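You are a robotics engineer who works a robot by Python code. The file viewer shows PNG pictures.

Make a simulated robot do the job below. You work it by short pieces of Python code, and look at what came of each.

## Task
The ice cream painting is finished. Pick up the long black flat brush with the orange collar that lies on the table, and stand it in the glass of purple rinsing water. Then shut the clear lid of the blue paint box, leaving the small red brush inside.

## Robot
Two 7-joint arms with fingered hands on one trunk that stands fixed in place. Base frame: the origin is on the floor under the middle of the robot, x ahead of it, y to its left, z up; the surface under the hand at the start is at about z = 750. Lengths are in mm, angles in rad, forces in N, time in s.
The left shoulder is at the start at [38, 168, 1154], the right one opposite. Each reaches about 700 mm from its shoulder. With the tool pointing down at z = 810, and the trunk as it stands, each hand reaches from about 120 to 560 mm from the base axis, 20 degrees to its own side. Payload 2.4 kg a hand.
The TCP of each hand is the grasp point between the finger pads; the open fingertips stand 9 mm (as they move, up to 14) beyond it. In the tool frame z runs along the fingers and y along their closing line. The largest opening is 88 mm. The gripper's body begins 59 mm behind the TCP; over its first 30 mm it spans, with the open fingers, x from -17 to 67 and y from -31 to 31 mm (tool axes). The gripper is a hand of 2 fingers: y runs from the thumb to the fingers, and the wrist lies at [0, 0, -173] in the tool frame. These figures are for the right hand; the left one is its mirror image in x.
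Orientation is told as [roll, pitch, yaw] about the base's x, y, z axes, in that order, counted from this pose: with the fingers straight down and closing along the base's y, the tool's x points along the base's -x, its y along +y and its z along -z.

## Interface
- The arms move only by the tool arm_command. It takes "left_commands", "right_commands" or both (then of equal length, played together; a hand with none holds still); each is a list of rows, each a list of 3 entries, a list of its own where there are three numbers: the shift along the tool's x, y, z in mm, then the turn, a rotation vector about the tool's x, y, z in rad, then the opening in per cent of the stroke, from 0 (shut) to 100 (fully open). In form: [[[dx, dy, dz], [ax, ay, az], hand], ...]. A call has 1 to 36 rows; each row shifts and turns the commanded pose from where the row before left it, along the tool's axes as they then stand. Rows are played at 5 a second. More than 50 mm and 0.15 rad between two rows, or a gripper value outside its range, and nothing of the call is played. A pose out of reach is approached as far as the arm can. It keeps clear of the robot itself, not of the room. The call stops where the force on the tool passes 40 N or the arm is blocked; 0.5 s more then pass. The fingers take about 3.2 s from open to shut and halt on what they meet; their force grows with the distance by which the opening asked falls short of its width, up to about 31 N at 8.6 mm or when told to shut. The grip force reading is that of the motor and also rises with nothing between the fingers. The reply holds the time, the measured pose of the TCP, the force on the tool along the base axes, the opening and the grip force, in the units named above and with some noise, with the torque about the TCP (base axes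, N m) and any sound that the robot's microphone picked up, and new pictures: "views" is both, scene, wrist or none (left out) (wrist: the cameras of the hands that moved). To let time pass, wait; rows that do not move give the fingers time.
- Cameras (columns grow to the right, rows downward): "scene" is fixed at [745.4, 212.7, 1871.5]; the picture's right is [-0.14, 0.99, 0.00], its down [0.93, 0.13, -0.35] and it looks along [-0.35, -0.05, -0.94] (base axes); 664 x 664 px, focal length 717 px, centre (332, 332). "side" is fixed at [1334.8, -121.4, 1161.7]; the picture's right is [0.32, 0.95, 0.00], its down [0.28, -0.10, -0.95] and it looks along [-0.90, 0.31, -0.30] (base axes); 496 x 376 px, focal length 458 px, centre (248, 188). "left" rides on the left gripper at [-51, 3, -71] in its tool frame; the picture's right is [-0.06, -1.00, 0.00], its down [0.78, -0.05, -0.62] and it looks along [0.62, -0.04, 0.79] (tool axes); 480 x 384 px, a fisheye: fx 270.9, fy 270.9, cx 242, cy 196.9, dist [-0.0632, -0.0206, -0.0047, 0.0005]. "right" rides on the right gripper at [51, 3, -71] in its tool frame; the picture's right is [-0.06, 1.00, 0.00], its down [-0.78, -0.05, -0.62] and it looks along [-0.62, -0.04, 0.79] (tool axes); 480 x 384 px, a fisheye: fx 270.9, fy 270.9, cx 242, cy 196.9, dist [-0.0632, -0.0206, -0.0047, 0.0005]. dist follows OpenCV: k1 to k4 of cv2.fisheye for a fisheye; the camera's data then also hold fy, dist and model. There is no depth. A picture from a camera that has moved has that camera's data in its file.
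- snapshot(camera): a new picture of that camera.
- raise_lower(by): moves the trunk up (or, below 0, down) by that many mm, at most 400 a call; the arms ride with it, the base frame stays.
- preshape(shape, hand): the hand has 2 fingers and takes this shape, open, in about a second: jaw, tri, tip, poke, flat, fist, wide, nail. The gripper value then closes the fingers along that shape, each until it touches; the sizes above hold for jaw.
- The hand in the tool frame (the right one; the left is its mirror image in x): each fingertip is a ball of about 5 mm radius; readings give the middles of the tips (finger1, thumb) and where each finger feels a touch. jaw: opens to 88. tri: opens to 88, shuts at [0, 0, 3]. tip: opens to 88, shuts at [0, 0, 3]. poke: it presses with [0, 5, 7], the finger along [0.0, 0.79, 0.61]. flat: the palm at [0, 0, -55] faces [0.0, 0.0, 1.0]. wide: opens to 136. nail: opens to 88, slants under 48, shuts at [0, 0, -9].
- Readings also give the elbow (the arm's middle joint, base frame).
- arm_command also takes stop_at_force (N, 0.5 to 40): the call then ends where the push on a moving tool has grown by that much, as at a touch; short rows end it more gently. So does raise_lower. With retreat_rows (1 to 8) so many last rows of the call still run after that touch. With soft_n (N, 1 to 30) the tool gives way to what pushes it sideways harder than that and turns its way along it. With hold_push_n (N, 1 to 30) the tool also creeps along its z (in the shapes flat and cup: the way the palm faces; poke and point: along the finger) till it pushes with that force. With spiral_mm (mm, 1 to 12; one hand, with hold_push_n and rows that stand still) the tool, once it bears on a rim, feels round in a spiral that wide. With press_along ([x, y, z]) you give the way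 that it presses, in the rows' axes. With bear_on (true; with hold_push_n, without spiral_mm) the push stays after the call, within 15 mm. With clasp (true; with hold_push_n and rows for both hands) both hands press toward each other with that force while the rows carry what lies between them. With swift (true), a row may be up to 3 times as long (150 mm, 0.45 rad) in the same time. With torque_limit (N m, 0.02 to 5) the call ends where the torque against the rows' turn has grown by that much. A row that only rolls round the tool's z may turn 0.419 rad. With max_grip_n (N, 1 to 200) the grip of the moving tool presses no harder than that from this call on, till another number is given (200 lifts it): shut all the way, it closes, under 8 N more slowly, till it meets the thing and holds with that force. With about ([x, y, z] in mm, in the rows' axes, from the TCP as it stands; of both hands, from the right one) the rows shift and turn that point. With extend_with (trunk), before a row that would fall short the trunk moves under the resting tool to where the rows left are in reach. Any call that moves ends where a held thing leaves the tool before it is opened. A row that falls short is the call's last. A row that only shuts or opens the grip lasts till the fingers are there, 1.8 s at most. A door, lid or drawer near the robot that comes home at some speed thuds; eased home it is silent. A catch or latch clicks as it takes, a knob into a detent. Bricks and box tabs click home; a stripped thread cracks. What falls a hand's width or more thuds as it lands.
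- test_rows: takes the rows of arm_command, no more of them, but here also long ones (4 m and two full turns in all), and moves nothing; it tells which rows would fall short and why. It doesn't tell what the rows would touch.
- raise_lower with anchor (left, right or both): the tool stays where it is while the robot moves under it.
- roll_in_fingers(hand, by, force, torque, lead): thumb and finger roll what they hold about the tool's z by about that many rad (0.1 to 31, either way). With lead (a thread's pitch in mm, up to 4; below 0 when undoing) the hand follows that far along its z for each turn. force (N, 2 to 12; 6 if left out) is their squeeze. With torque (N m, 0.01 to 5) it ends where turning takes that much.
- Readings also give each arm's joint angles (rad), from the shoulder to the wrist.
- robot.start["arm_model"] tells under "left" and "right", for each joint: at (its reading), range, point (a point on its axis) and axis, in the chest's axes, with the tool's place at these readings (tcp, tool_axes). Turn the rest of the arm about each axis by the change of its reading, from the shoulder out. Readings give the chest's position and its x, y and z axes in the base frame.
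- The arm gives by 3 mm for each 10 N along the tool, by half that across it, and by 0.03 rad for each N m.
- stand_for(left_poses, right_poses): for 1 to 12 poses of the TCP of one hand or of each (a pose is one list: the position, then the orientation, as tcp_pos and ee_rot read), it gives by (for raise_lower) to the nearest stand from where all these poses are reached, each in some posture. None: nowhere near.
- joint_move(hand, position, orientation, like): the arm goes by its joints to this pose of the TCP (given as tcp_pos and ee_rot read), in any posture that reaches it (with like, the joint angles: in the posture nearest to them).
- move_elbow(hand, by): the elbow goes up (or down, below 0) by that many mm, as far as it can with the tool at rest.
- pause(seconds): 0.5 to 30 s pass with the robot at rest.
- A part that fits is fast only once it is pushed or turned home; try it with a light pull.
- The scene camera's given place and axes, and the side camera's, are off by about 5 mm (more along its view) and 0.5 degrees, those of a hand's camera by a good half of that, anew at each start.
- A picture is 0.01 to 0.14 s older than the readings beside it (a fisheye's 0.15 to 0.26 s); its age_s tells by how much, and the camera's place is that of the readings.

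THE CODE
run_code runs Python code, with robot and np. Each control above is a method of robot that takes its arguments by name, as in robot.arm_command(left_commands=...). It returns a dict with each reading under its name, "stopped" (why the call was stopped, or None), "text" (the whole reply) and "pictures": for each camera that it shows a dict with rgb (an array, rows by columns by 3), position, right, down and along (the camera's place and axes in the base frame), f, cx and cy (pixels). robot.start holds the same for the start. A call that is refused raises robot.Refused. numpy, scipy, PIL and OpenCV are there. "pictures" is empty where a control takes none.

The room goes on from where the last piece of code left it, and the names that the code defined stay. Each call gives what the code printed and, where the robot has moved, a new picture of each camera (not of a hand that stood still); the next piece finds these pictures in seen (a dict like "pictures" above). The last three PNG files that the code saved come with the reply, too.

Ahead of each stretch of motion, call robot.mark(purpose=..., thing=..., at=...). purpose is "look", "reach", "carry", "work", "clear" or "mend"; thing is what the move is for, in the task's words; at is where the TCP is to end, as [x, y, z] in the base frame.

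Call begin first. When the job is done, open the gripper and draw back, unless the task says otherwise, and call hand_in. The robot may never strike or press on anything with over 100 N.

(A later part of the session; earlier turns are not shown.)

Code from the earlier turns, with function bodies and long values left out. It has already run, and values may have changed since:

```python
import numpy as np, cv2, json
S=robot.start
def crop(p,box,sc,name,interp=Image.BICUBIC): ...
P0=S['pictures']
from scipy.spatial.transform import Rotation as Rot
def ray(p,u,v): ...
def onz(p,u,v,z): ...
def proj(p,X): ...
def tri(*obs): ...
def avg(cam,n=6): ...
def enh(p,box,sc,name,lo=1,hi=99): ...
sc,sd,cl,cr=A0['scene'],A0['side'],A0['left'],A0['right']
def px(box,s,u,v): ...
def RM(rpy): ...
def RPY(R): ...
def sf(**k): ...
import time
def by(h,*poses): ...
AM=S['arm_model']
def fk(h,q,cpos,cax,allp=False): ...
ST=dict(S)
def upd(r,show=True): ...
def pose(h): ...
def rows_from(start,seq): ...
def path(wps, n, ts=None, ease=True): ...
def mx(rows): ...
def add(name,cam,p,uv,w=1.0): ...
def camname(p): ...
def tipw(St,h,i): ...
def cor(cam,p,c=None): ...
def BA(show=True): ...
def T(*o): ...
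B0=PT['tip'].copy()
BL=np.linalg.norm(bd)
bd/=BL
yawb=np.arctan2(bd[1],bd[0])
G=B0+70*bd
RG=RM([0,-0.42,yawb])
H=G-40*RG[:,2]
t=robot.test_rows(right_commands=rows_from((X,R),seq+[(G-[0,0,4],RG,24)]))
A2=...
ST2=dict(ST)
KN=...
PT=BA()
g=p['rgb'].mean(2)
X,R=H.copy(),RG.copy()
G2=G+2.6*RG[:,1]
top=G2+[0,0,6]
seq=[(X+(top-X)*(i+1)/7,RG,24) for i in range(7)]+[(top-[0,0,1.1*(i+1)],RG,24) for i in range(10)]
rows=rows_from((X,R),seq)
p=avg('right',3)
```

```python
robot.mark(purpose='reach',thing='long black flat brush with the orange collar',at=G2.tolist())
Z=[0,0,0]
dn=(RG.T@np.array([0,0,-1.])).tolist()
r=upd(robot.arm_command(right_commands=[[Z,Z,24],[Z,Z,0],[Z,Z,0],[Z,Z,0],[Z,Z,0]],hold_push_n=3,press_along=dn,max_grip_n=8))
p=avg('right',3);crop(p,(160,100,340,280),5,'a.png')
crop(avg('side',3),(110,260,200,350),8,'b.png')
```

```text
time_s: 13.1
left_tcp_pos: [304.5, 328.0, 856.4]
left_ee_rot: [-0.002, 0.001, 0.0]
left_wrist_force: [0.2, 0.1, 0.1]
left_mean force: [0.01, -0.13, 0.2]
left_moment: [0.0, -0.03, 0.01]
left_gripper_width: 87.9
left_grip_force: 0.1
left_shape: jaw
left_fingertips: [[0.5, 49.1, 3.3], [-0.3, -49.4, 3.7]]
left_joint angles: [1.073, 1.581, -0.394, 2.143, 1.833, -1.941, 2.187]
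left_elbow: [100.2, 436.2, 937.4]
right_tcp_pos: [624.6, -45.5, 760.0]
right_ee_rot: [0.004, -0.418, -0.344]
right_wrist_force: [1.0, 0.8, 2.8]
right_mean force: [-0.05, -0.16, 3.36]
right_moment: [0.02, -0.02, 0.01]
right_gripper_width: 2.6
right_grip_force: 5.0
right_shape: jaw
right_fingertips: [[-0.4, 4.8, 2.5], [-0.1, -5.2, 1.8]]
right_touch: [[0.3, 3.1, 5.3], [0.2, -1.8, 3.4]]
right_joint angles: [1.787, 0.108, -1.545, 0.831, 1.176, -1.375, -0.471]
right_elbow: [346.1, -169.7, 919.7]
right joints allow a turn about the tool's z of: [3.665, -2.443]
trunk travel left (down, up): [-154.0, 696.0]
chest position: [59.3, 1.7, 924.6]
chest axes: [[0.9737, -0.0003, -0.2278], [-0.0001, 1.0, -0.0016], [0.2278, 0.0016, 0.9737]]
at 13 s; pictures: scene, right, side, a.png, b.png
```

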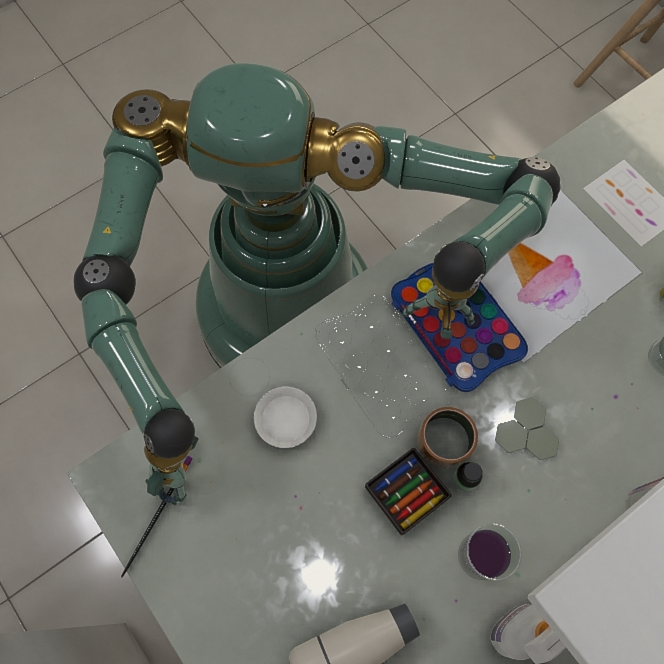

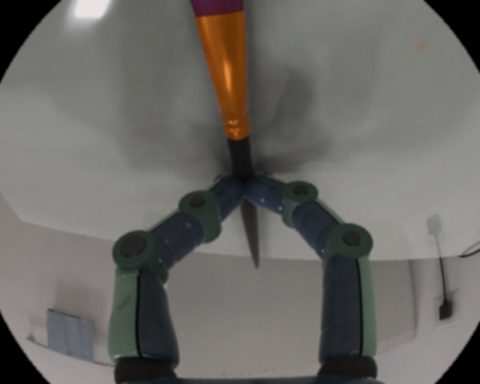

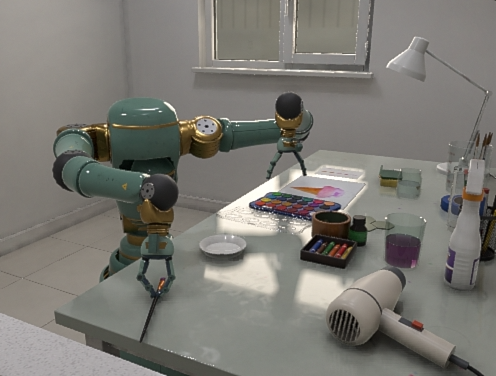

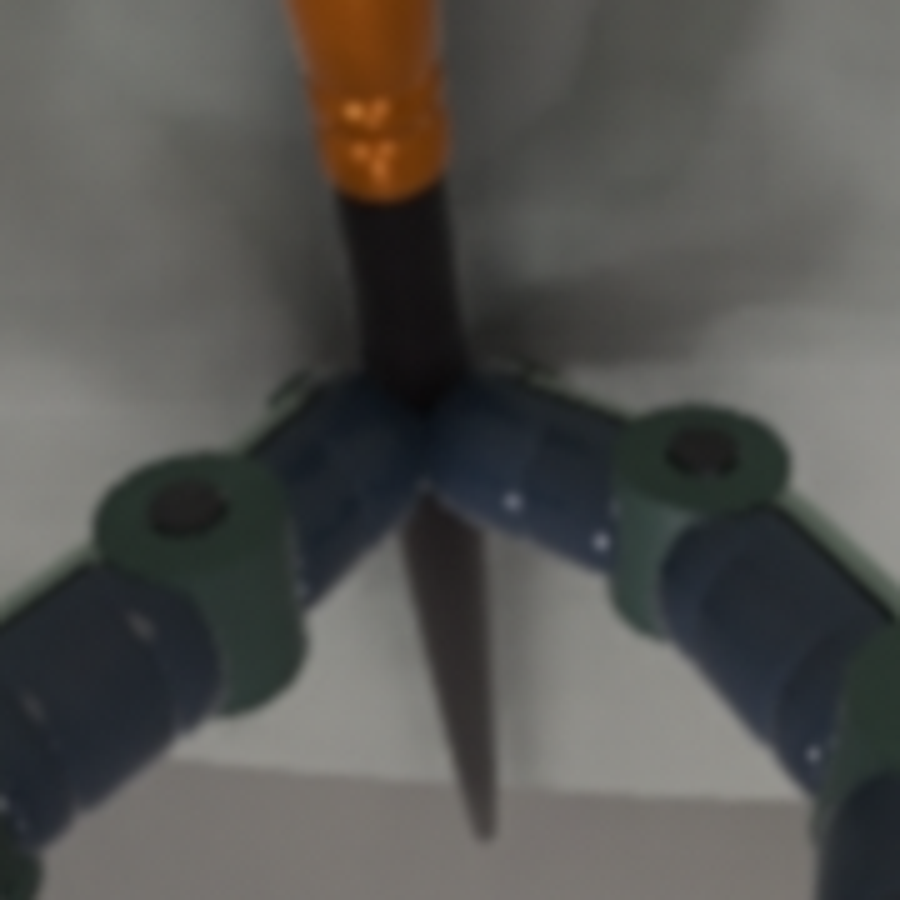

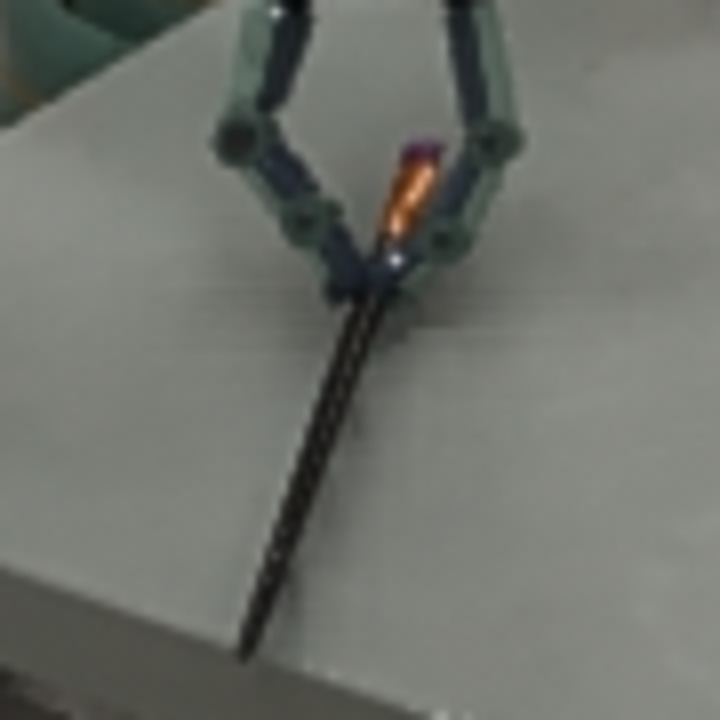

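```python
p=cor('right',avg('right',4))
a=onz(p,237,138,754.5);b=onz(p,257,267.5,753);print(a,b)
bd2=(b-a);bd2[2]=0;bd2/=np.linalg.norm(bd2);yaw2=np.arctan2(bd2[1],bd2[0]);print(yaw2)
Xc=np.array([G2[0],G2[1],759.7])
G3=Xc-10.5*bd2
for pit in (0.15,0.18,0.2,0.22,0.25,0.28,0.3):
    RG3=RM([0,-pit,yaw2])
    seq=path([(Xc,RG,24),(G3+[0,0,10],RG3,24)],5)+[(np.r_[G3[:2],z],RG3,24) for z in (760,750,746)]
    print(pit,robot.test_rows(right_commands=rows_from((Xc,RG),seq))['text'].split('\n')[0])
print(G3)
```

```text
[604.642 -40.527 754.5  ] [754.841 -89.235 753.   ]
-0.3135882285610686
0.15 every row is in reach
0.18 every row is in reach
0.2 every row is in reach
0.22 every row is in reach
0.25 every row is in reach
0.28 every row is in reach
0.3 every row is in reach
[612.893 -43.171 759.7  ]
at 13 s; pictures: scene, side
```

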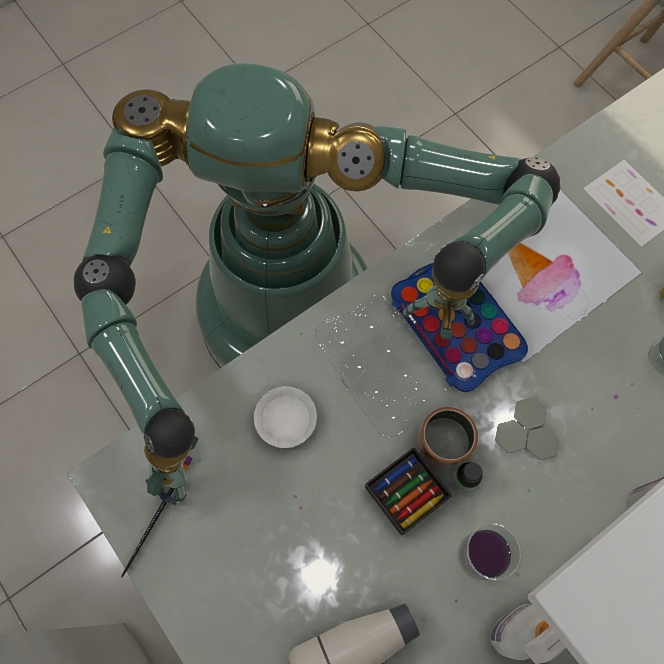

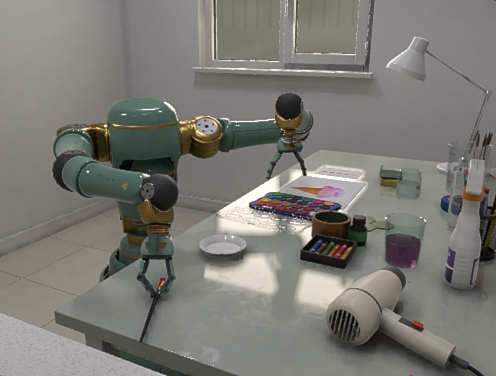

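```python
RG3=RM([0,-0.2,yaw2])
robot.mark(purpose='mend',thing='long black flat brush with the orange collar',at=(G3+[0,0,10]).tolist())
seq=[(Xc+[0,0,1],RG,24),(Xc+[0,0,3],RG,24)]+path([(Xc+[0,0,3],RG,24),(G3+[0,0,11],RG3,24)],4)
r=upd(robot.arm_command(right_commands=rows_from((Xc,RG),seq)),False);print(r['stopped'])
r=upd(robot.preshape(shape='nail',hand='right'),False);print(r['right_fingertips'],r['right_gripper_width'])
def show(r,h):
    print('\n'.join(l for l in r['text'].split('\n') if not l.startswith({'left':'right','right':'left'}[h]) and not l.startswith('chest') and not l.startswith('trunk')))
show(r,'right')
```

```text
None
[[-0.1, 47.5, 3.8], [0.8, -48.7, 3.2]] 88.1
time_s: 16.4
right_tcp_pos: [615.6, -42.4, 771.2]
right_ee_rot: [0.001, -0.201, -0.314]
right_wrist_force: [0.4, 0.0, 0.6]
right_moment: [0.03, -0.04, 0.03]
right_gripper_width: 88.1
right_grip_force: 0.0
right_shape: nail
right_fingertips: [[-0.1, 47.5, 3.8], [0.8, -48.7, 3.2]]
right_joint angles: [1.817, -0.07, -1.447, 0.398, 1.325, -1.491, -0.789]
right_elbow: [343.9, -123.7, 930.7]
at 16 s; pictures: scene, right, side
```

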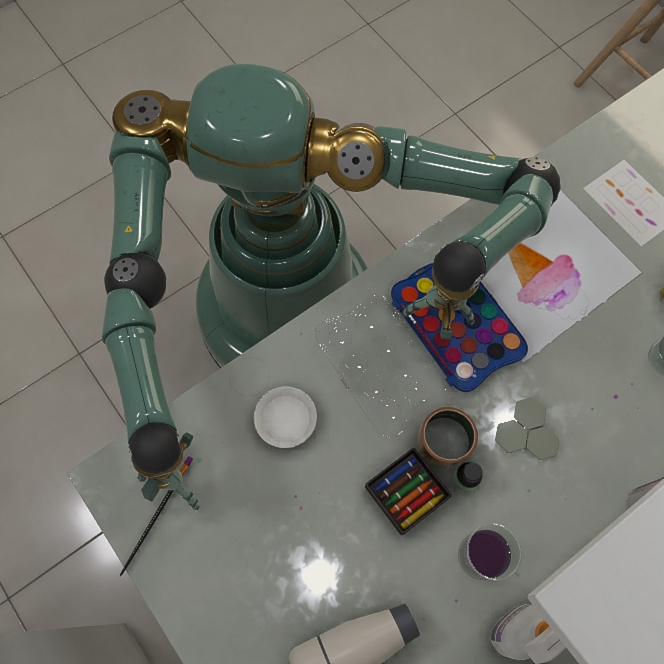

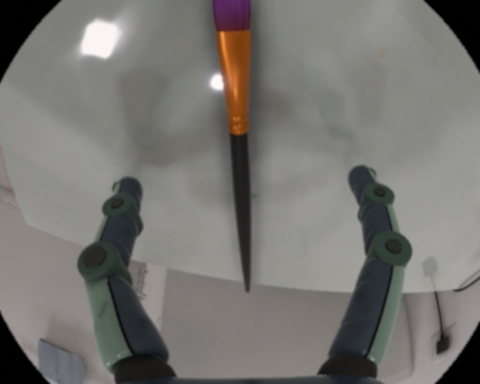

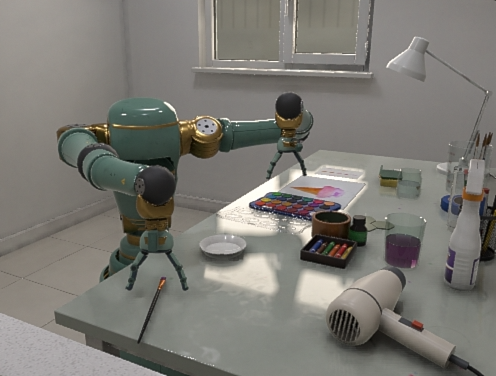

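```python
def brushline(p,vs,u0,u1,z=754.3):
    g=p['rgb'].mean(2);n=u1-u0;Qs=[]
    for v in vs:
        row=g[v,u0:u1];bg=np.linspace(row[:5].mean(),row[-5:].mean(),n);m=np.clip((bg*0.7-row)/(bg*0.7-row.min()),0,1)
        u=u0+.5+(m*np.arange(n)).sum()/m.sum();Qs.append(onz(p,u,v+.5,z))
    return np.array(Qs)
def toolpose_from_cam(h,p):
    sg=1 if h=='right' else -1
    Xs,Rs=np.array(S[h+'_tcp_pos']),RM(S[h+'_ee_rot']);q=P0[h]
    Mc=Rs.T@np.array([q['right'],q['down'],q['along']]).T;oc=Rs.T@(q['position']-Xs)
    R=Rot.from_matrix(np.array([p['right'],p['down'],p['along']]).T@Mc.T).as_matrix()
    return p['position']-R@oc,R,oc
pr=avg('right',8);p=cor('right',pr)
X,R,oc=toolpose_from_cam('right',pr);print(X,RPY(R),oc)
Q=brushline(p,range(142,270,12),220,268);Qt=(Q-X)@R;print(Qt)
for uv in ((128.5,190),(361.5,178.5)):
    o,d=ray(p,*uv);o=R.T@(o-X);d=R.T@d;print(o+d*((3.5-o[2])/d[2]))
```

```text
[613.229 -43.573 772.017] [ 0.001 -0.202 -0.312] [ 50.183   5.58  -70.706]
[[  8.74    0.545  16.293]
 [  3.388   0.425  17.391]
 [ -2.375   0.293  18.573]
 [ -8.629   0.144  19.856]
 [-15.473  -0.051  21.26 ]
 [-23.035  -0.243  22.811]
 [-31.475  -0.453  24.542]
 [-41.003  -0.665  26.497]
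 [-51.894  -0.958  28.731]
 [-64.536  -1.254  31.324]
 [-79.461  -1.605  34.385]]
[  0.472 -38.636   3.5  ]
[ 0.762 41.475  3.5  ]
at 16 s; pictures: none, as the robot has not moved
```

```python
Xc=G3+[0,0,11]
G4=G3-1.2*RG3[:,1];RG4=RM([0,-0.21,yaw2-0.022])
robot.mark(purpose='reach',thing='long black flat brush with the orange collar',at=[float(G4[0]),float(G4[1]),752.])
seq=path([(Xc,RG3,22),(G4+[0,0,5],RG4,22)],3)
r=upd(robot.arm_command(right_commands=rows_from((Xc,RG3),seq)),False);show(r,'right')
p=avg('right',3);crop(p,(160,100,340,280),5,'a.png')
crop(avg('side',3),(110,240,200,330),8,'b.png')
```

```text
time_s: 18.2
right_tcp_pos: [613.2, -44.3, 764.8]
right_ee_rot: [0.002, -0.21, -0.336]
right_wrist_force: [-0.4, 0.0, -0.7]
right_moment: [0.0, 0.02, 0.01]
right_gripper_width: 19.8
right_grip_force: 0.1
right_shape: nail
right_fingertips: [[0.0, 11.7, -10.0], [0.0, -14.7, -9.5]]
right_joint angles: [1.799, -0.009, -1.454, 0.527, 1.311, -1.489, -0.7]
right_elbow: [346.1, -137.8, 925.4]
right joints allow a turn about the tool's z of: [3.665, -2.269]
at 18 s; pictures: scene, right, side, a.png, b.png
```

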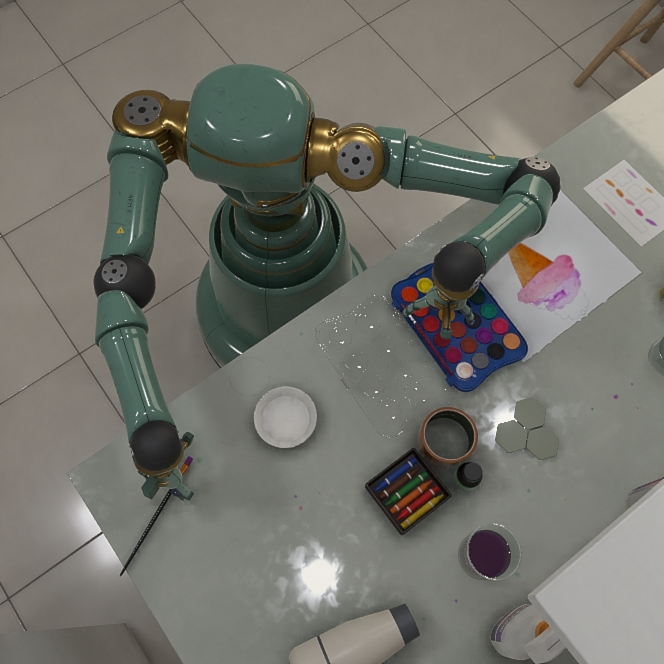

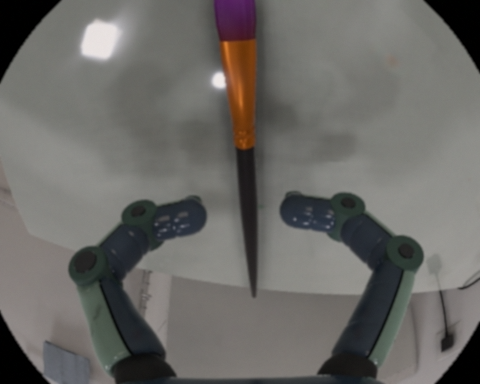

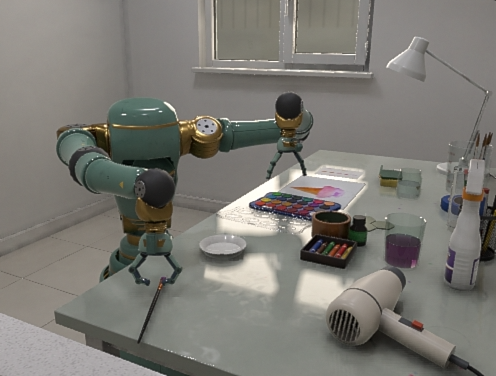

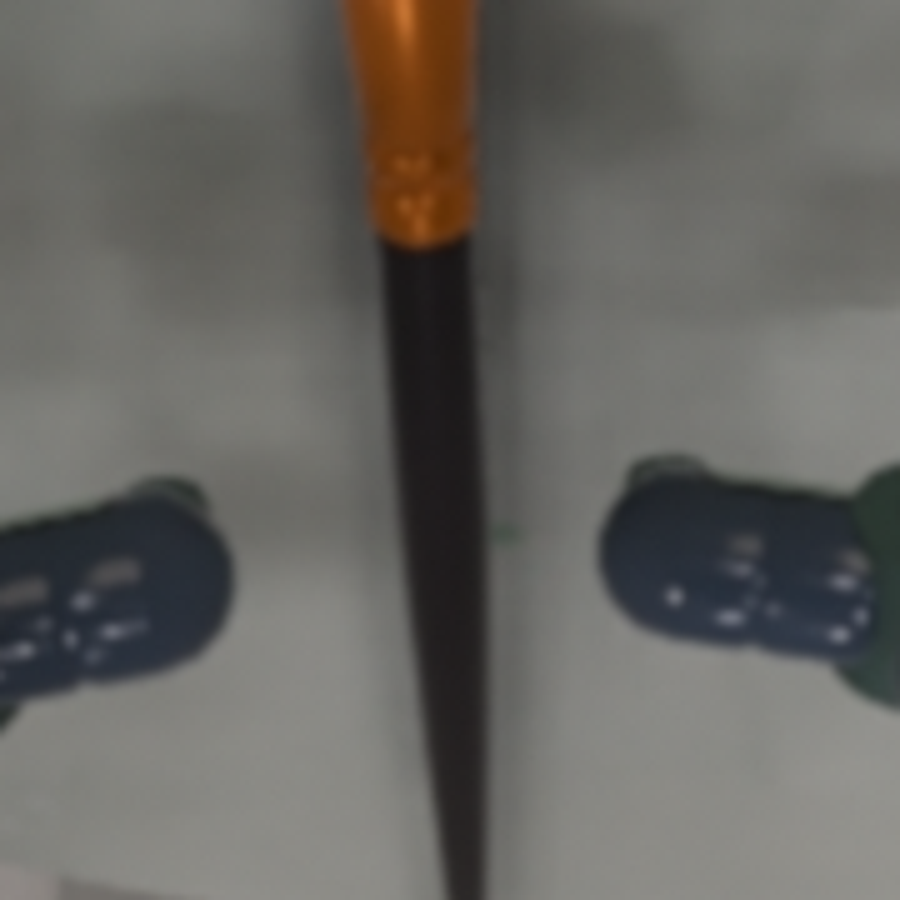

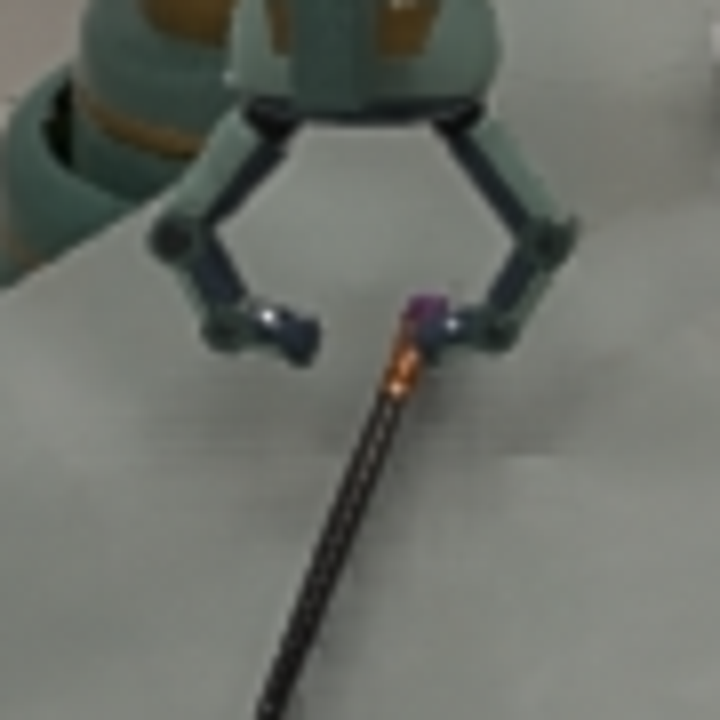

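```python
Xc=G4+[0,0,5]
G5=G4+0.5*RG4[:,1]+1.5*bd2;G5[2]=752
seq=path([(Xc,RG4,22),(G5,RG4,22)],3)
r=upd(robot.arm_command(right_commands=rows_from((Xc,RG4),seq)),False);print(r['right_tcp_pos'],r['right_wrist_force'],r['stopped'])
r=upd(robot.arm_command(right_commands=[[Z,Z,22]]*5,hold_push_n=3),False);show(r,'right')
if r['right_wrist_force'][2]>1.2 or 'right_touch' in r:
    r=upd(robot.arm_command(right_commands=[[Z,Z,0]]*3,hold_push_n=3,max_grip_n=5),False);show(r,'right')
p=avg('right',3);crop(p,(160,100,340,280),5,'a.png')
crop(avg('side',3),(110,240,200,330),8,'b.png')
```

```text
[614.8, -45.4, 752.3] [0.0, 0.2, 0.3] None
time_s: 20.7
right_tcp_pos: [615.3, -46.2, 746.7]
right_ee_rot: [0.004, -0.21, -0.336]
right_wrist_force: [0.0, 1.2, 1.9]
right_mean force: [0.16, -0.06, 0.54]
right_moment: [-0.02, -0.01, -0.02]
right_gripper_width: 18.1
right_grip_force: 0.0
right_shape: nail
right_fingertips: [[-0.1, 15.4, -8.4], [0.1, -15.2, -8.2]]
right_touch: [[3.4, 11.7, -3.5], [3.1, -12.4, -3.1]]
right_joint angles: [1.766, -0.031, -1.454, 0.473, 1.297, -1.449, -0.726]
right_elbow: [342.8, -131.6, 918.7]
right joints allow a turn about the tool's z of: [3.665, -2.269]
time_s: 22.5
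right_tcp_pos: [616.5, -45.8, 746.8]
right_ee_rot: [0.004, -0.21, -0.336]
right_wrist_force: [-0.7, 0.7, 3.1]
right_mean force: [0.33, 0.11, 2.35]
right_moment: [0.02, 0.02, -0.01]
right_gripper_width: 5.6
right_grip_force: 4.5
right_shape: nail
right_fingertips: [[0.5, 6.5, -10.2], [0.1, -7.5, -9.8]]
right_touch: [[0.2, 4.8, -6.5], [0.9, -5.1, -8.2]]
right_joint angles: [1.765, -0.044, -1.454, 0.449, 1.295, -1.443, -0.74]
right_elbow: [346.0, -129.8, 914.8]
right joints allow a turn about the tool's z of: [3.665, -2.269]
at 23 s; pictures: scene, right, side, a.png, b.png
```

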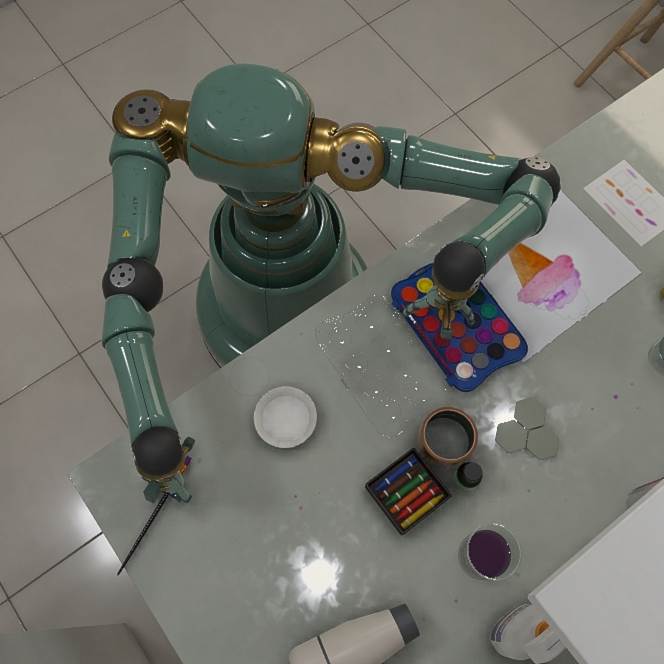

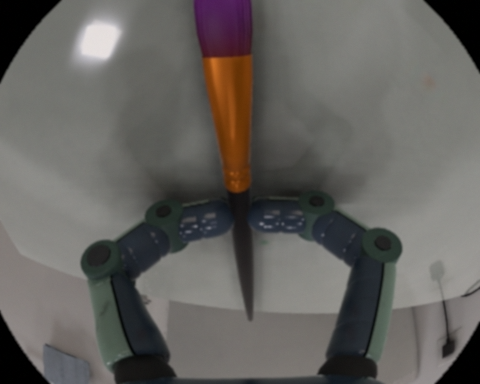

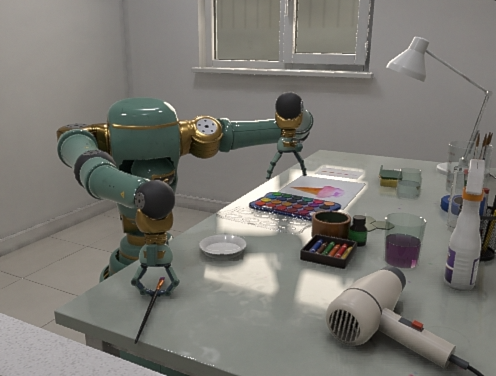

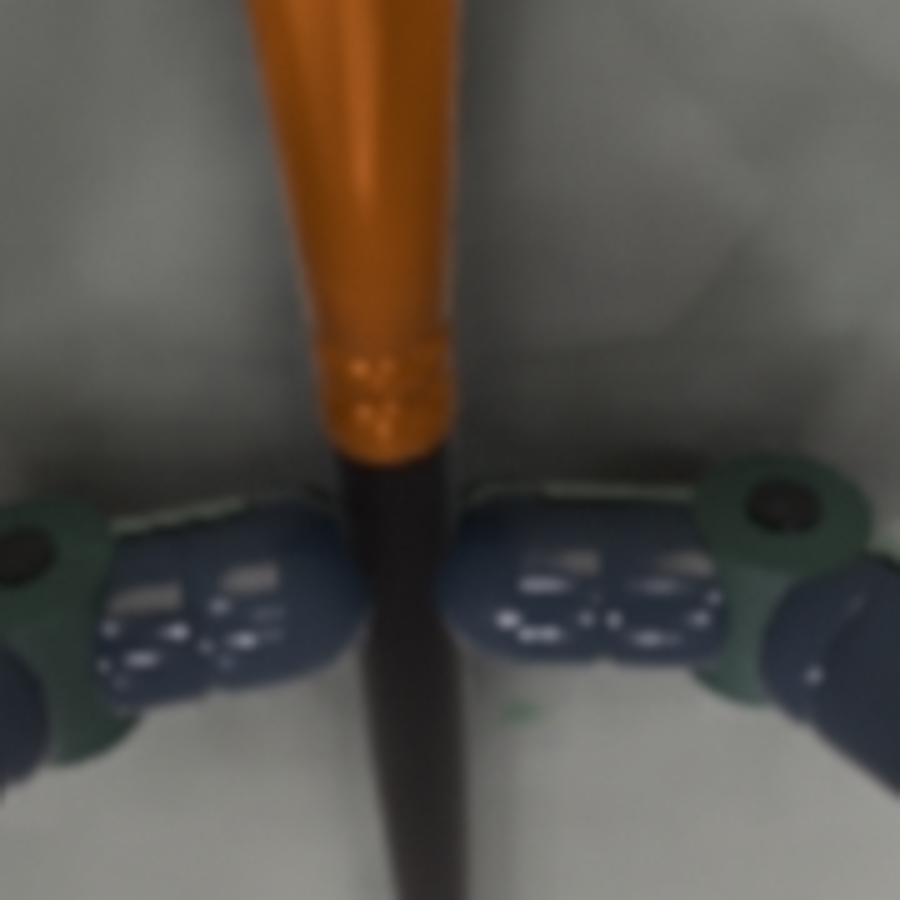

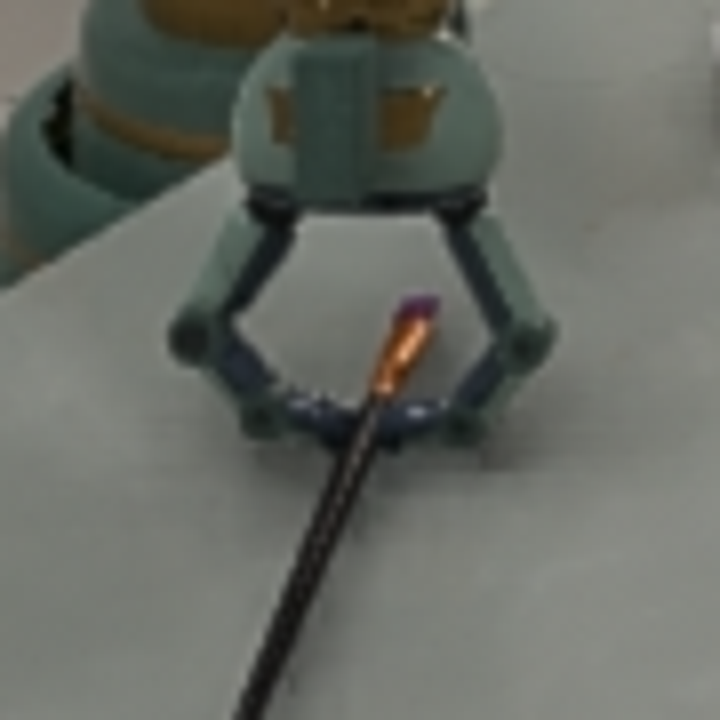

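```python
robot.mark(purpose='carry',thing='long black flat brush with the orange collar',at=[608.,-43.,786.])
r=upd(robot.arm_command(right_commands=[[[0,0,-d],Z,0] for d in (4,6,8,8,8,6)]),False);show(r,'right')
A3={c:avg(c,4) for c in ('right','side','scene')}
crop(A3['right'],(160,100,340,280),5,'a.png')
crop(A3['side'],(100,230,220,350),8,'b.png')
```

```text
time_s: 24.2
right_tcp_pos: [606.7, -42.9, 784.0]
right_ee_rot: [0.002, -0.213, -0.335]
right_wrist_force: [-0.8, 0.1, -0.2]
right_moment: [0.01, 0.01, 0.02]
right_gripper_width: 3.9
right_grip_force: 2.9
right_shape: nail
right_fingertips: [[0.4, 5.9, -8.4], [0.0, -8.4, -8.7]]
right_touch: [[-1.0, 2.0, -6.6], [0.1, -4.3, -8.5]]
right_joint angles: [1.824, 0.023, -1.424, 0.607, 1.3, -1.541, -0.66]
right_elbow: [342.4, -151.3, 932.4]
right joints allow a turn about the tool's z of: [3.665, -2.269]
at 24 s; pictures: scene, right, side, a.png, b.png
```

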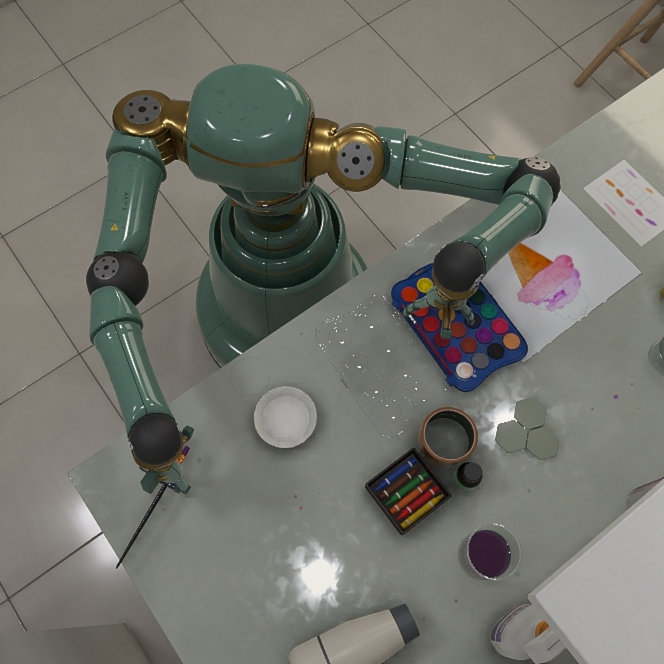

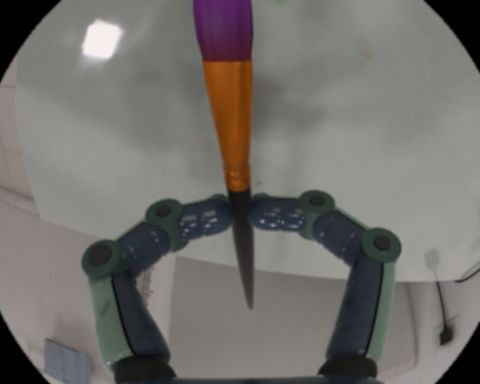

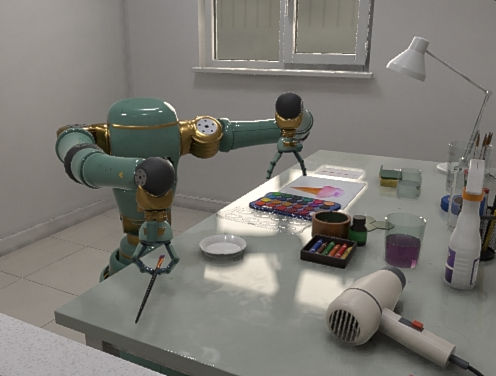

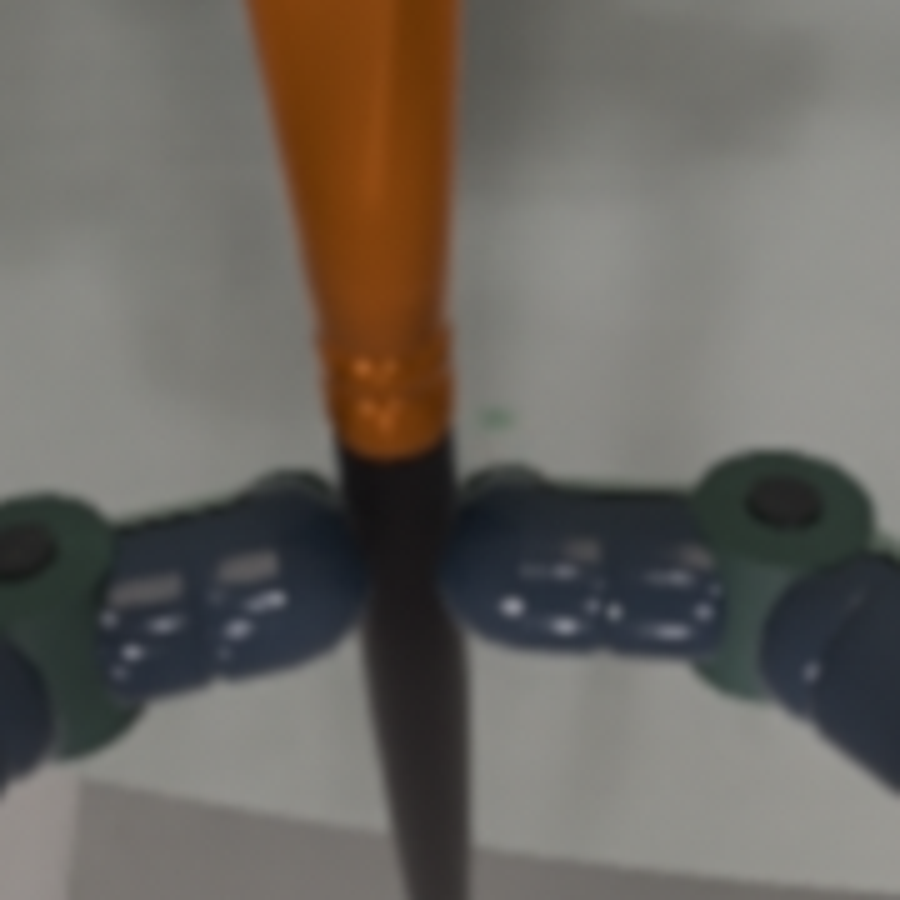

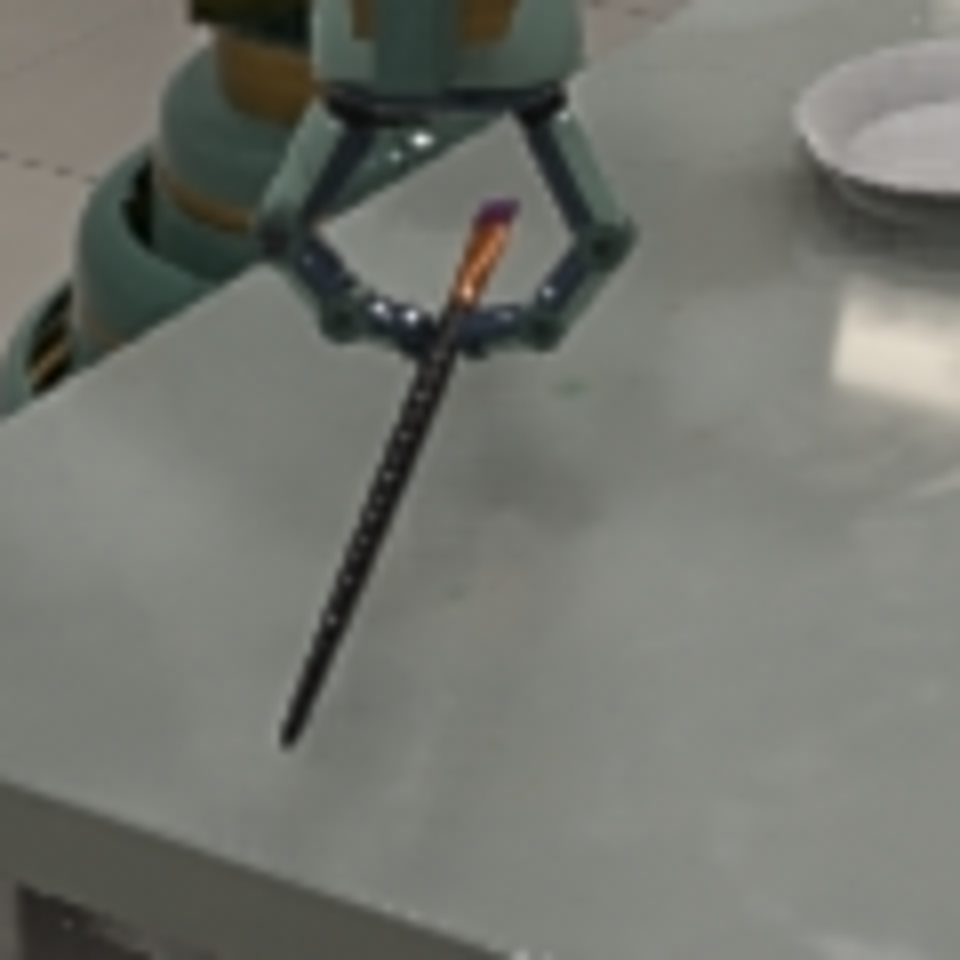

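```python
Xr,Rr=pose('right')
e,res=T(('scene',A3['scene'],(116.5,568.5)),('side',A3['side'],px((100,230),8,286,748)),('right',A3['right'],(250.5,309.5)))
tp,res2=T(('scene',A3['scene'],(187.5,446)),('side',A3['side'],px((100,230),8,502,203)))
print(e,res,tp,res2,np.linalg.norm(e-tp))
eT=Rr.T@(e-Xr);tT=Rr.T@(tp-Xr);print(eT,tT)
gT=np.array([0,-1.2,-7.]);bT=(eT-gT)/np.linalg.norm(eT-gT);print(bT,np.linalg.norm(eT-gT))
def chest(): return np.array(ST['chest position']),np.array(ST['chest axes'])
def jac(h,q,cp,ca):
    m=AM[h];R=np.eye(3);t=np.zeros(3);P=[];Ax=[]
    for i in range(7):
        p=np.array(m['point'][i]);a=np.array(m['axis'][i])
        P.append(R@p+t);Ax.append(R@a)
        Ri=cv2.Rodrigues(a*(q[i]-m['at'][i]))[0]
        t=R@(p-Ri@p)+t;R=R@Ri
    C=ca.T;X=C@(R@np.array(m['tcp'])+t)+cp+[3,0.5,0];RR=C@R@np.array(m['tool_axes']).T
    P=np.array(P)@C.T+cp+[3,0.5,0];Ax=np.array(Ax)@C.T
    return X,RR,P,np.r_[np.cross(Ax,X-P).T/200,Ax.T]
def ik(h,q,Xt,Rt,n=12):
    q=np.array(q,float);cp,ca=chest();rg=np.array(AM[h]['range'])
    for i in range(n):
        X,R,P,J=jac(h,q,cp,ca)
        er=np.r_[(Xt-X)/200,cv2.Rodrigues(Rt@R.T)[0].ravel()]
        if np.linalg.norm(er)<1e-3: break
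        dq=J.T@np.linalg.solve(J@J.T+1e-3*np.eye(6),er)
        hit=((q+dq)<rg[:,0])|((q+dq)>rg[:,1])
        if hit.any():
            J=J.copy();J[:,hit]=0;dq=J.T@np.linalg.solve(J@J.T+1e-3*np.eye(6),er)
        q=np.clip(q+np.clip(dq,-.3,.3),rg[:,0],rg[:,1])
    return q,np.linalg.norm(er),P
def sim(h,q,seq):
    Qs=[np.array(q)];E=[];PP=[]
    for X,R,g in seq:
        q,e,P=ik(h,q,X,R);Qs.append(q);E.append(e);PP.append(P)
    return np.array(Qs),max(E),np.array(PP)
def nrm(v): v=np.array(v,float);return v/np.linalg.norm(v)
def align(aT,aW,zW):
    # rotation taking tool vector aT to aW, with tool z as near zW as can be
    def fr(a,z): a=nrm(a);b=nrm(z-a*(a@z));return np.array([a,b,np.cross(a,b)]).T
    return fr(aW,np.array(zW,float))@fr(aT,np.array([0,0,1.])).T
def dirv(hd,el): return np.array([np.cos(hd)*np.cos(el),np.sin(hd)*np.cos(el),np.sin(el)])
al=np.radians(70);bL=-np.array([np.sin(al),0,np.cos(al)])
Xl,Rl=pose('left');GL=np.array([640,436,842.])
for M,bh,be,zr,zl in [((470,60,900),1.57,0.3,(0.7,-0.6),(0,-0.6)),((470,60,900),1.57,0.6,(0.7,-0.4),(0,-0.5)),((480,80,900),1.4,0.3,(0.7,-0.8),(0,-0.8)),((500,80,900),1.57,0.0,(0.7,-0.9),(0,-0.6)),((500,100,920),1.4,0.6,(0.7,-0.5),(0,-0.5)),((520,100,920),1.2,0.9,(0.7,-0.3),(0,-0.5))]:
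    b=dirv(bh,be);M=np.array(M,float)
    RR=align(bT,b,dirv(*zr));XR=M-40*b-RR@gT
    RL=align(bL,b,dirv(*zl));XL=M+40*b+8*RL[:,2]
    Qr,er,Pr=sim('right',ST['right_joint angles'],path([(Xr,Rr,0),(XR,RR,0)],15))
    Ql,el,Pl=sim('left',ST['left_joint angles'],path([(Xl,Rl,0),(XL-40*RL[:,2],RL,0),(XL,RL,0)],15))
    bg=dirv(2.01,np.radians(70));RGl=align(bL,bg,dirv(0.44,-0.4))
    Qg,eg,Pg=sim('left',Ql[-1],path([(XL,RL,0),(GL+[0,0,20]+140*bg,RGl,0)],15))
    print(M,bh,be,'zR',RR[:,2],'zL',RL[:,2])
    for Q,e_,P in((Qr,er,Pr),(Ql,el,Pl),(Qg,eg,Pg)): print('  ',Q[-1],'len',np.abs(np.diff(Q,axis=0)).sum().round(2),'err',round(e_,3),'elb',P[-1,3].round(),'minz',P[:,3,2].min().round(),'wr',P[-1,5].round())
```

```text
[734.66  -91.131 781.781] [1.0, 0.7, 1.2] [546.035 -24.77  793.894] [0.9, 0.9] 200.32487394531847
[-133.146   -3.543   31.06 ] [ 59.732  -2.777 -23.047]
[-0.961 -0.017  0.275] 138.4983684985624
[470.  60. 900.] 1.57 0.3 zR [ 0.646  0.473 -0.6  ] zL [ 0.786 -0.175 -0.592]
   [ 1.978  0.615 -1.518  2.08   1.02  -1.056 -1.491] len 4.04 err 0.0 elb [ 311. -301.  965.] minz 931.0 wr [362. -56. 987.]
   [ 2.967  0.93  -2.39   1.936  2.236 -0.747  2.996] len 8.08 err 0.678 elb [ 166.  373. 1076.] minz 903.0 wr [ 367.  223. 1094.]
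   [ 2.578  0.857 -2.532  0.996  1.439 -0.523  2.708] len 4.05 err 0.652 elb [ 229.  362. 1038.] minz 1038.0 wr [ 475.  409. 1057.]
[470.  60. 900.] 1.57 0.6 zR [ 0.704  0.597 -0.386] zL [ 0.856 -0.065 -0.512]
   [ 1.901  0.687 -1.606  2.176  0.603 -0.848 -1.077] len 4.51 err 0.0 elb [ 304. -318.  944.] minz 930.0 wr [352. -72. 941.]
   [ 2.967  0.859 -2.353  1.953  2.03  -0.766  2.977] len 7.87 err 0.652 elb [ 171.  360. 1090.] minz 911.0 wr [ 362.  197. 1102.]
   [ 2.577  0.859 -2.528  0.996  1.436 -0.524  2.708] len 4.15 err 0.628 elb [ 229.  362. 1038.] minz 1038.0 wr [ 475.  409. 1057.]
[480.  80. 900.] 1.4 0.3 zR [ 0.533  0.429 -0.73 ] zL [ 0.618 -0.234 -0.751]
   [ 1.933  0.48  -1.403  1.905  1.225 -1.209 -1.477] len 3.32 err 0.001 elb [ 328. -269.  960.] minz 931.0 wr [ 384.  -29. 1009.]
   [ 2.967  0.758 -2.514  1.845  2.387 -0.755  2.996] len 8.12 err 0.443 elb [ 180.  342. 1104.] minz 919.0 wr [ 392.  208. 1090.]
   [ 2.328  0.979 -1.954  0.996  1.149 -0.724  2.61 ] len 5.1 err 0.428 elb [ 232.  378. 1000.] minz 1000.0 wr [ 475.  409. 1057.]
[500.  80. 900.] 1.57 0.0 zR [ 0.499  0.274 -0.822] zL [ 0.775 -0.343 -0.531]
   [ 2.002  0.356 -1.413  1.663  1.338 -1.366 -1.893] len 3.23 err 0.001 elb [ 335. -236.  979.] minz 932.0 wr [ 416.   -6. 1036.]
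   [-0.201  2.528  0.269  2.098  2.775  0.15   2.994] len 8.19 err 0.144 elb [ 196.  318. 1115.] minz 915.0 wr [378. 209. 980.]
   [-0.461  2.476  0.136  0.995  1.876 -0.302  2.66 ] len 3.87 err 0.152 elb [ 236.  332. 1070.] minz 1070.0 wr [ 475.  409. 1057.]
[500. 100. 920.] 1.4 0.6 zR [ 0.672  0.559 -0.486] zL [ 0.805 -0.164 -0.569]
   [ 1.924  0.483 -1.506  1.939  0.867 -0.94  -1.144] len 3.64 err 0.0 elb [ 329. -269.  955.] minz 931.0 wr [382. -25. 978.]
   [ 2.967  0.851 -2.417  1.881  2.005 -0.733  2.985] len 7.79 err 0.413 elb [ 173.  359. 1090.] minz 926.0 wr [ 377.  214. 1100.]
   [ 2.578  0.857 -2.534  0.995  1.44  -0.522  2.708] len 3.61 err 0.399 elb [ 229.  362. 1038.] minz 1038.0 wr [ 475.  409. 1057.]
[520. 100. 920.] 1.2 0.9 zR [ 0.73   0.609 -0.31 ] zL [ 0.799 -0.1   -0.593]
   [ 1.819  0.477 -1.527  1.926  0.517 -0.824 -0.707] len 3.78 err 0.0 elb [ 331. -268.  928.] minz 928.0 wr [389. -23. 940.]
   [ 1.497  0.555 -0.649  1.918  0.735 -1.743  2.959] len 5.98 err 0.004 elb [313. 296. 872.] minz 872.0 wr [ 397.  140. 1049.]
   [ 1.672  0.851 -0.588  0.995  0.567 -1.068  2.235] len 3.17 err 0.0 elb [270. 361. 920.] minz 873.0 wr [ 475.  409. 1057.]
at 24 s; pictures: none, as the robot has not moved
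```

```python
def handpts(h,X,R,P,op=30):
    sg=1 if h=='right' else -1
    loc=[([0,op/2+5,-8],7),([0,-op/2-5,-8],7),([0,38,-35],9),([0,-38,-35],9),([0,30,-14],8),([0,-30,-14],8),([0,0,-75],33),([sg*52,0,-75],20),([-sg*15,0,-75],22),([0,0,-120],30),([0,0,-173],36)]
    pts=[(X+R@np.array(a,float),r) for a,r in loc]
    pts+=[(P[3]+(P[5]-P[3])*t,40) for t in (0,.25,.5,.75)]
    return np.array([p for p,r in pts]),np.array([r for p,r in pts])
def clear(a,b): return (np.linalg.norm(a[0][:,None]-b[0][None],axis=2)-a[1][:,None]-b[1][None]).min()
def marg(h,Q):
    rg=np.array(AM[h]['range']);return np.minimum(Q-rg[:,0],rg[:,1]-Q)
def ev(v,verbose=False,n=6):
    M=np.array(v[:3])*100;bh,be,zrh,zre,zlh,zle,al=v[3:10]
    bL=-np.array([np.sin(al),0,np.cos(al)]);b=dirv(bh,be)
    RR=align(bT,b,dirv(zrh,zre));XR=M-40*b-RR@gT
    RL=align(bL,b,dirv(zlh,zle));XL=M+40*b+8*RL[:,2]
    Qr,er,Pr=sim('right',ST['right_joint angles'],path([(Xr,Rr,0),(XR,RR,0)],n))
    Ql,el,Pl=sim('left',ST['left_joint angles'],path([(Xl,Rl,0),(XL-35*RL[:,2],RL,0)],n)+[(XL,RL,0)])
    bg=dirv(-1.13,np.radians(72));RGl=align(bL,bg,dirv(0.44,-0.4))
    Qg,eg,Pg=sim('left',Ql[-1],path([(XL,RL,0),(GL+[0,0,20]+140*bg,RGl,0)],n))
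    L=[np.linalg.norm(np.diff(Q,axis=0),axis=1).sum() for Q in (Qr,Ql,Qg)]
    c=clear(handpts('right',XR,RR,Pr[-1],5),handpts('left',XL,RL,Pl[-1]))
    mg=min(marg('right',Qr[n//2:]).min(),marg('left',Ql[n//2:]).min(),marg('left',Qg).min())
    ez=min(Pl[:,3,2].min(),Pg[:,3,2].min(),Pr[:,5,2].min(),Pr[:,3,2].min()+30)
    cost=sum(L)+30*(er+el+eg)+max(0,45-c)*0.2+10*max(0,0.35-mg)+0.05*max(0,880-ez)+0.05*max(0,850-(M-100*b)[2])+10*max(0,abs(al-1.25)-0.1)
    if verbose:
        print('cost',cost,'L',L,'clear',c,'marg',mg,'ez',ez,'M',M,'b',b,'zR',RR[:,2],'zL',RL[:,2],'al',al)
        for Q,P in((Qr,Pr),(Ql,Pl),(Qg,Pg)): print('  ',Q[-1],'elb',P[-1,3].round(),'wr',P[-1,5].round())
        return XR,RR,XL,RL,b,M
    return cost
from scipy.optimize import minimize
t=time.time();sols=[]
for v0 in ([5.2,1.0,9.5,0.6,1.0,0.9,-0.3,-0.3,-0.3,1.25],[5.0,1.0,9.3,0.9,0.7,1.2,-0.6,-0.6,-0.4,1.3]):
    v=np.array(v0);c=ev(v);rng=np.random.default_rng(0)
    for it in range(500):
        w=v+rng.normal(size=10)*np.array([.2,.2,.15,.15,.1,.15,.1,.15,.1,.03])*(1 if it<250 else .4)*(rng.random(10)<.5);cw=ev(w)
        if cw<c: v,c=w,cw
        if time.time()-t>25*(len(sols)+1): break
    sols.append(v);print(it,v);ev(v,True)
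```

```text
499 [ 4.944  2.404 10.022  1.141  0.806  0.843  0.041 -0.455 -0.166  1.284]
cost 4.3260559870046755 L [np.float64(1.4677745528265558), np.float64(1.2427356734574708), np.float64(1.5738167459647738)] clear 63.94163449174283 marg 0.3508749017681673 ez 882.1485388376665 M [ 494.396  240.388 1002.211] b [0.289 0.63  0.721] zR [ 0.698  0.587 -0.41 ] zL [ 0.814 -0.515 -0.268] al 1.284417780728244
   [ 2.071 -0.051 -1.432  1.469  0.882 -1.014 -0.82 ] elb [ 336. -127.  998.] wr [ 366.  119. 1041.]
   [ 1.34   1.044 -0.278  1.739  1.52  -1.176  2.305] elb [218. 398. 882.] wr [ 372.  350. 1075.]
   [ 1.726  0.765 -0.828  1.066  0.504 -1.028  1.798] elb [289. 340. 925.] wr [ 507.  332. 1048.]
499 [ 4.409  2.333  9.292  0.745  0.583  1.055 -1.082 -0.315 -0.189  1.316]
cost 4.437278695167348 L [np.float64(1.3871644056214387), np.float64(1.0418552828031273), np.float64(1.9503146432115657)] clear 62.56455238688558 marg 0.34959227719779284 ez 881.8902760169966 M [440.92  233.258 929.231] b [0.614 0.566 0.55 ] zR [ 0.46   0.613 -0.643] zL [ 0.607 -0.622 -0.495] al 1.3160025180012438
   [ 1.906 -0.024 -1.338  1.661  1.074 -1.17  -0.584] elb [ 346. -135.  957.] wr [ 339.  110. 1014.]
   [ 1.149  1.225 -0.319  1.826  1.829 -1.221  2.316] elb [174. 419. 882.] wr [ 365.  358. 1033.]
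   [ 1.713  0.784 -0.841  1.092  0.501 -0.994  1.822] elb [286. 344. 922.] wr [ 505.  333. 1043.]
at 24 s; pictures: none, as the robot has not moved
```

```python
v=np.array([4.7,1.9,9.3,0.8,0.65,1.05,-0.9,-0.4,-0.2,1.28])
XR,RR,XL,RL,b,M=ev(v,True);al=v[9];bL=-np.array([np.sin(al),0,np.cos(al)])
n=18
seqR=path([(Xr,Rr,0),(XR,RR,0)],n)
seqR=[(X+[0,0,20*np.sin(np.pi*(i+1)/n)],R,g) for i,(X,R,g) in enumerate(seqR)]
XLp=XL-40*RL[:,2]
seqL=path([(Xl,Rl,100),(XLp,RL,30)],n)
seqL=[(a,b_,max(30,100-5*(i+1))) for i,(a,b_,g) in enumerate(seqL)]
Qr,er,Pr=sim('right',ST['right_joint angles'],seqR);Ql,el,Pl=sim('left',ST['left_joint angles'],seqL)
for i in range(0,n):
    br=(np.array([seqR[i][0]+seqR[i][1]@(gT+bT*s) for s in range(-60,141,10)]),np.full(21,3.))
    hl=handpts('left',*seqL[i][:2],Pl[i],seqL[i][2]*.88)
    print(i,round(clear(handpts('right',*seqR[i][:2],Pr[i],5),hl)),round(clear(br,hl)),br[0][:,2].min().round(),end=' | ')
rowsR=rows_from((Xr,Rr),seqR);rowsL=rows_from((Xl,Rl),seqL);print(mx(rowsR),mx(rowsL))
print(robot.test_rows(right_commands=rowsR+[[Z,Z,0]],left_commands=rowsL+[[[0,0,40],Z,30]])['text'])
```

```text
cost 6.052481372722567 L [np.float64(1.4639404028446998), np.float64(1.1103640086082505), np.float64(1.7639697135471502)] clear 64.47053220210668 marg 0.2913892783073657 ez 858.4463734257788 M [470. 190. 930.] b [0.555 0.571 0.605] zR [ 0.447  0.672 -0.59 ] zL [ 0.63  -0.624 -0.462] al 1.28
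   [ 1.838  0.162 -1.314  1.735  1.099 -1.052 -0.751] elb [ 349. -185.  939.] wr [ 373.   56. 1004.]
   [ 1.213  0.999 -0.318  1.836  1.599 -1.274  2.395] elb [221. 391. 858.] wr [ 388.  316. 1030.]
   [ 1.726  0.761 -0.823  1.062  0.503 -1.033  1.793] elb [289. 340. 925.] wr [ 508.  331. 1049.]
0 346 373 791.0 | 1 331 359 803.0 | 2 315 342 814.0 | 3 297 324 822.0 | 4 278 305 828.0 | 5 259 285 835.0 | 6 240 265 841.0 | 7 217 245 847.0 | 8 189 227 853.0 | 9 163 208 857.0 | 10 139 187 861.0 | 11 117 162 864.0 | 12 100 136 867.0 | 13 87 111 869.0 | 14 80 85 870.0 | 15 78 63 871.0 | 16 78 45 870.0 | 17 78 32 869.0 | (np.float64(20.305568899653164), np.float64(0.09545742503722927)) (np.float64(15.445567237422054), np.float64(0.07662373758300287))
every row is in reach
left fingertips at the last pose, as now bent (base frame): [[504.0, 238.0, 914.0], [492.0, 172.0, 987.0]]
right fingertips at the last pose, as now bent (base frame): [[443.0, 170.0, 908.0], [454.0, 161.0, 907.0]]
at 24 s; pictures: scene, side
```

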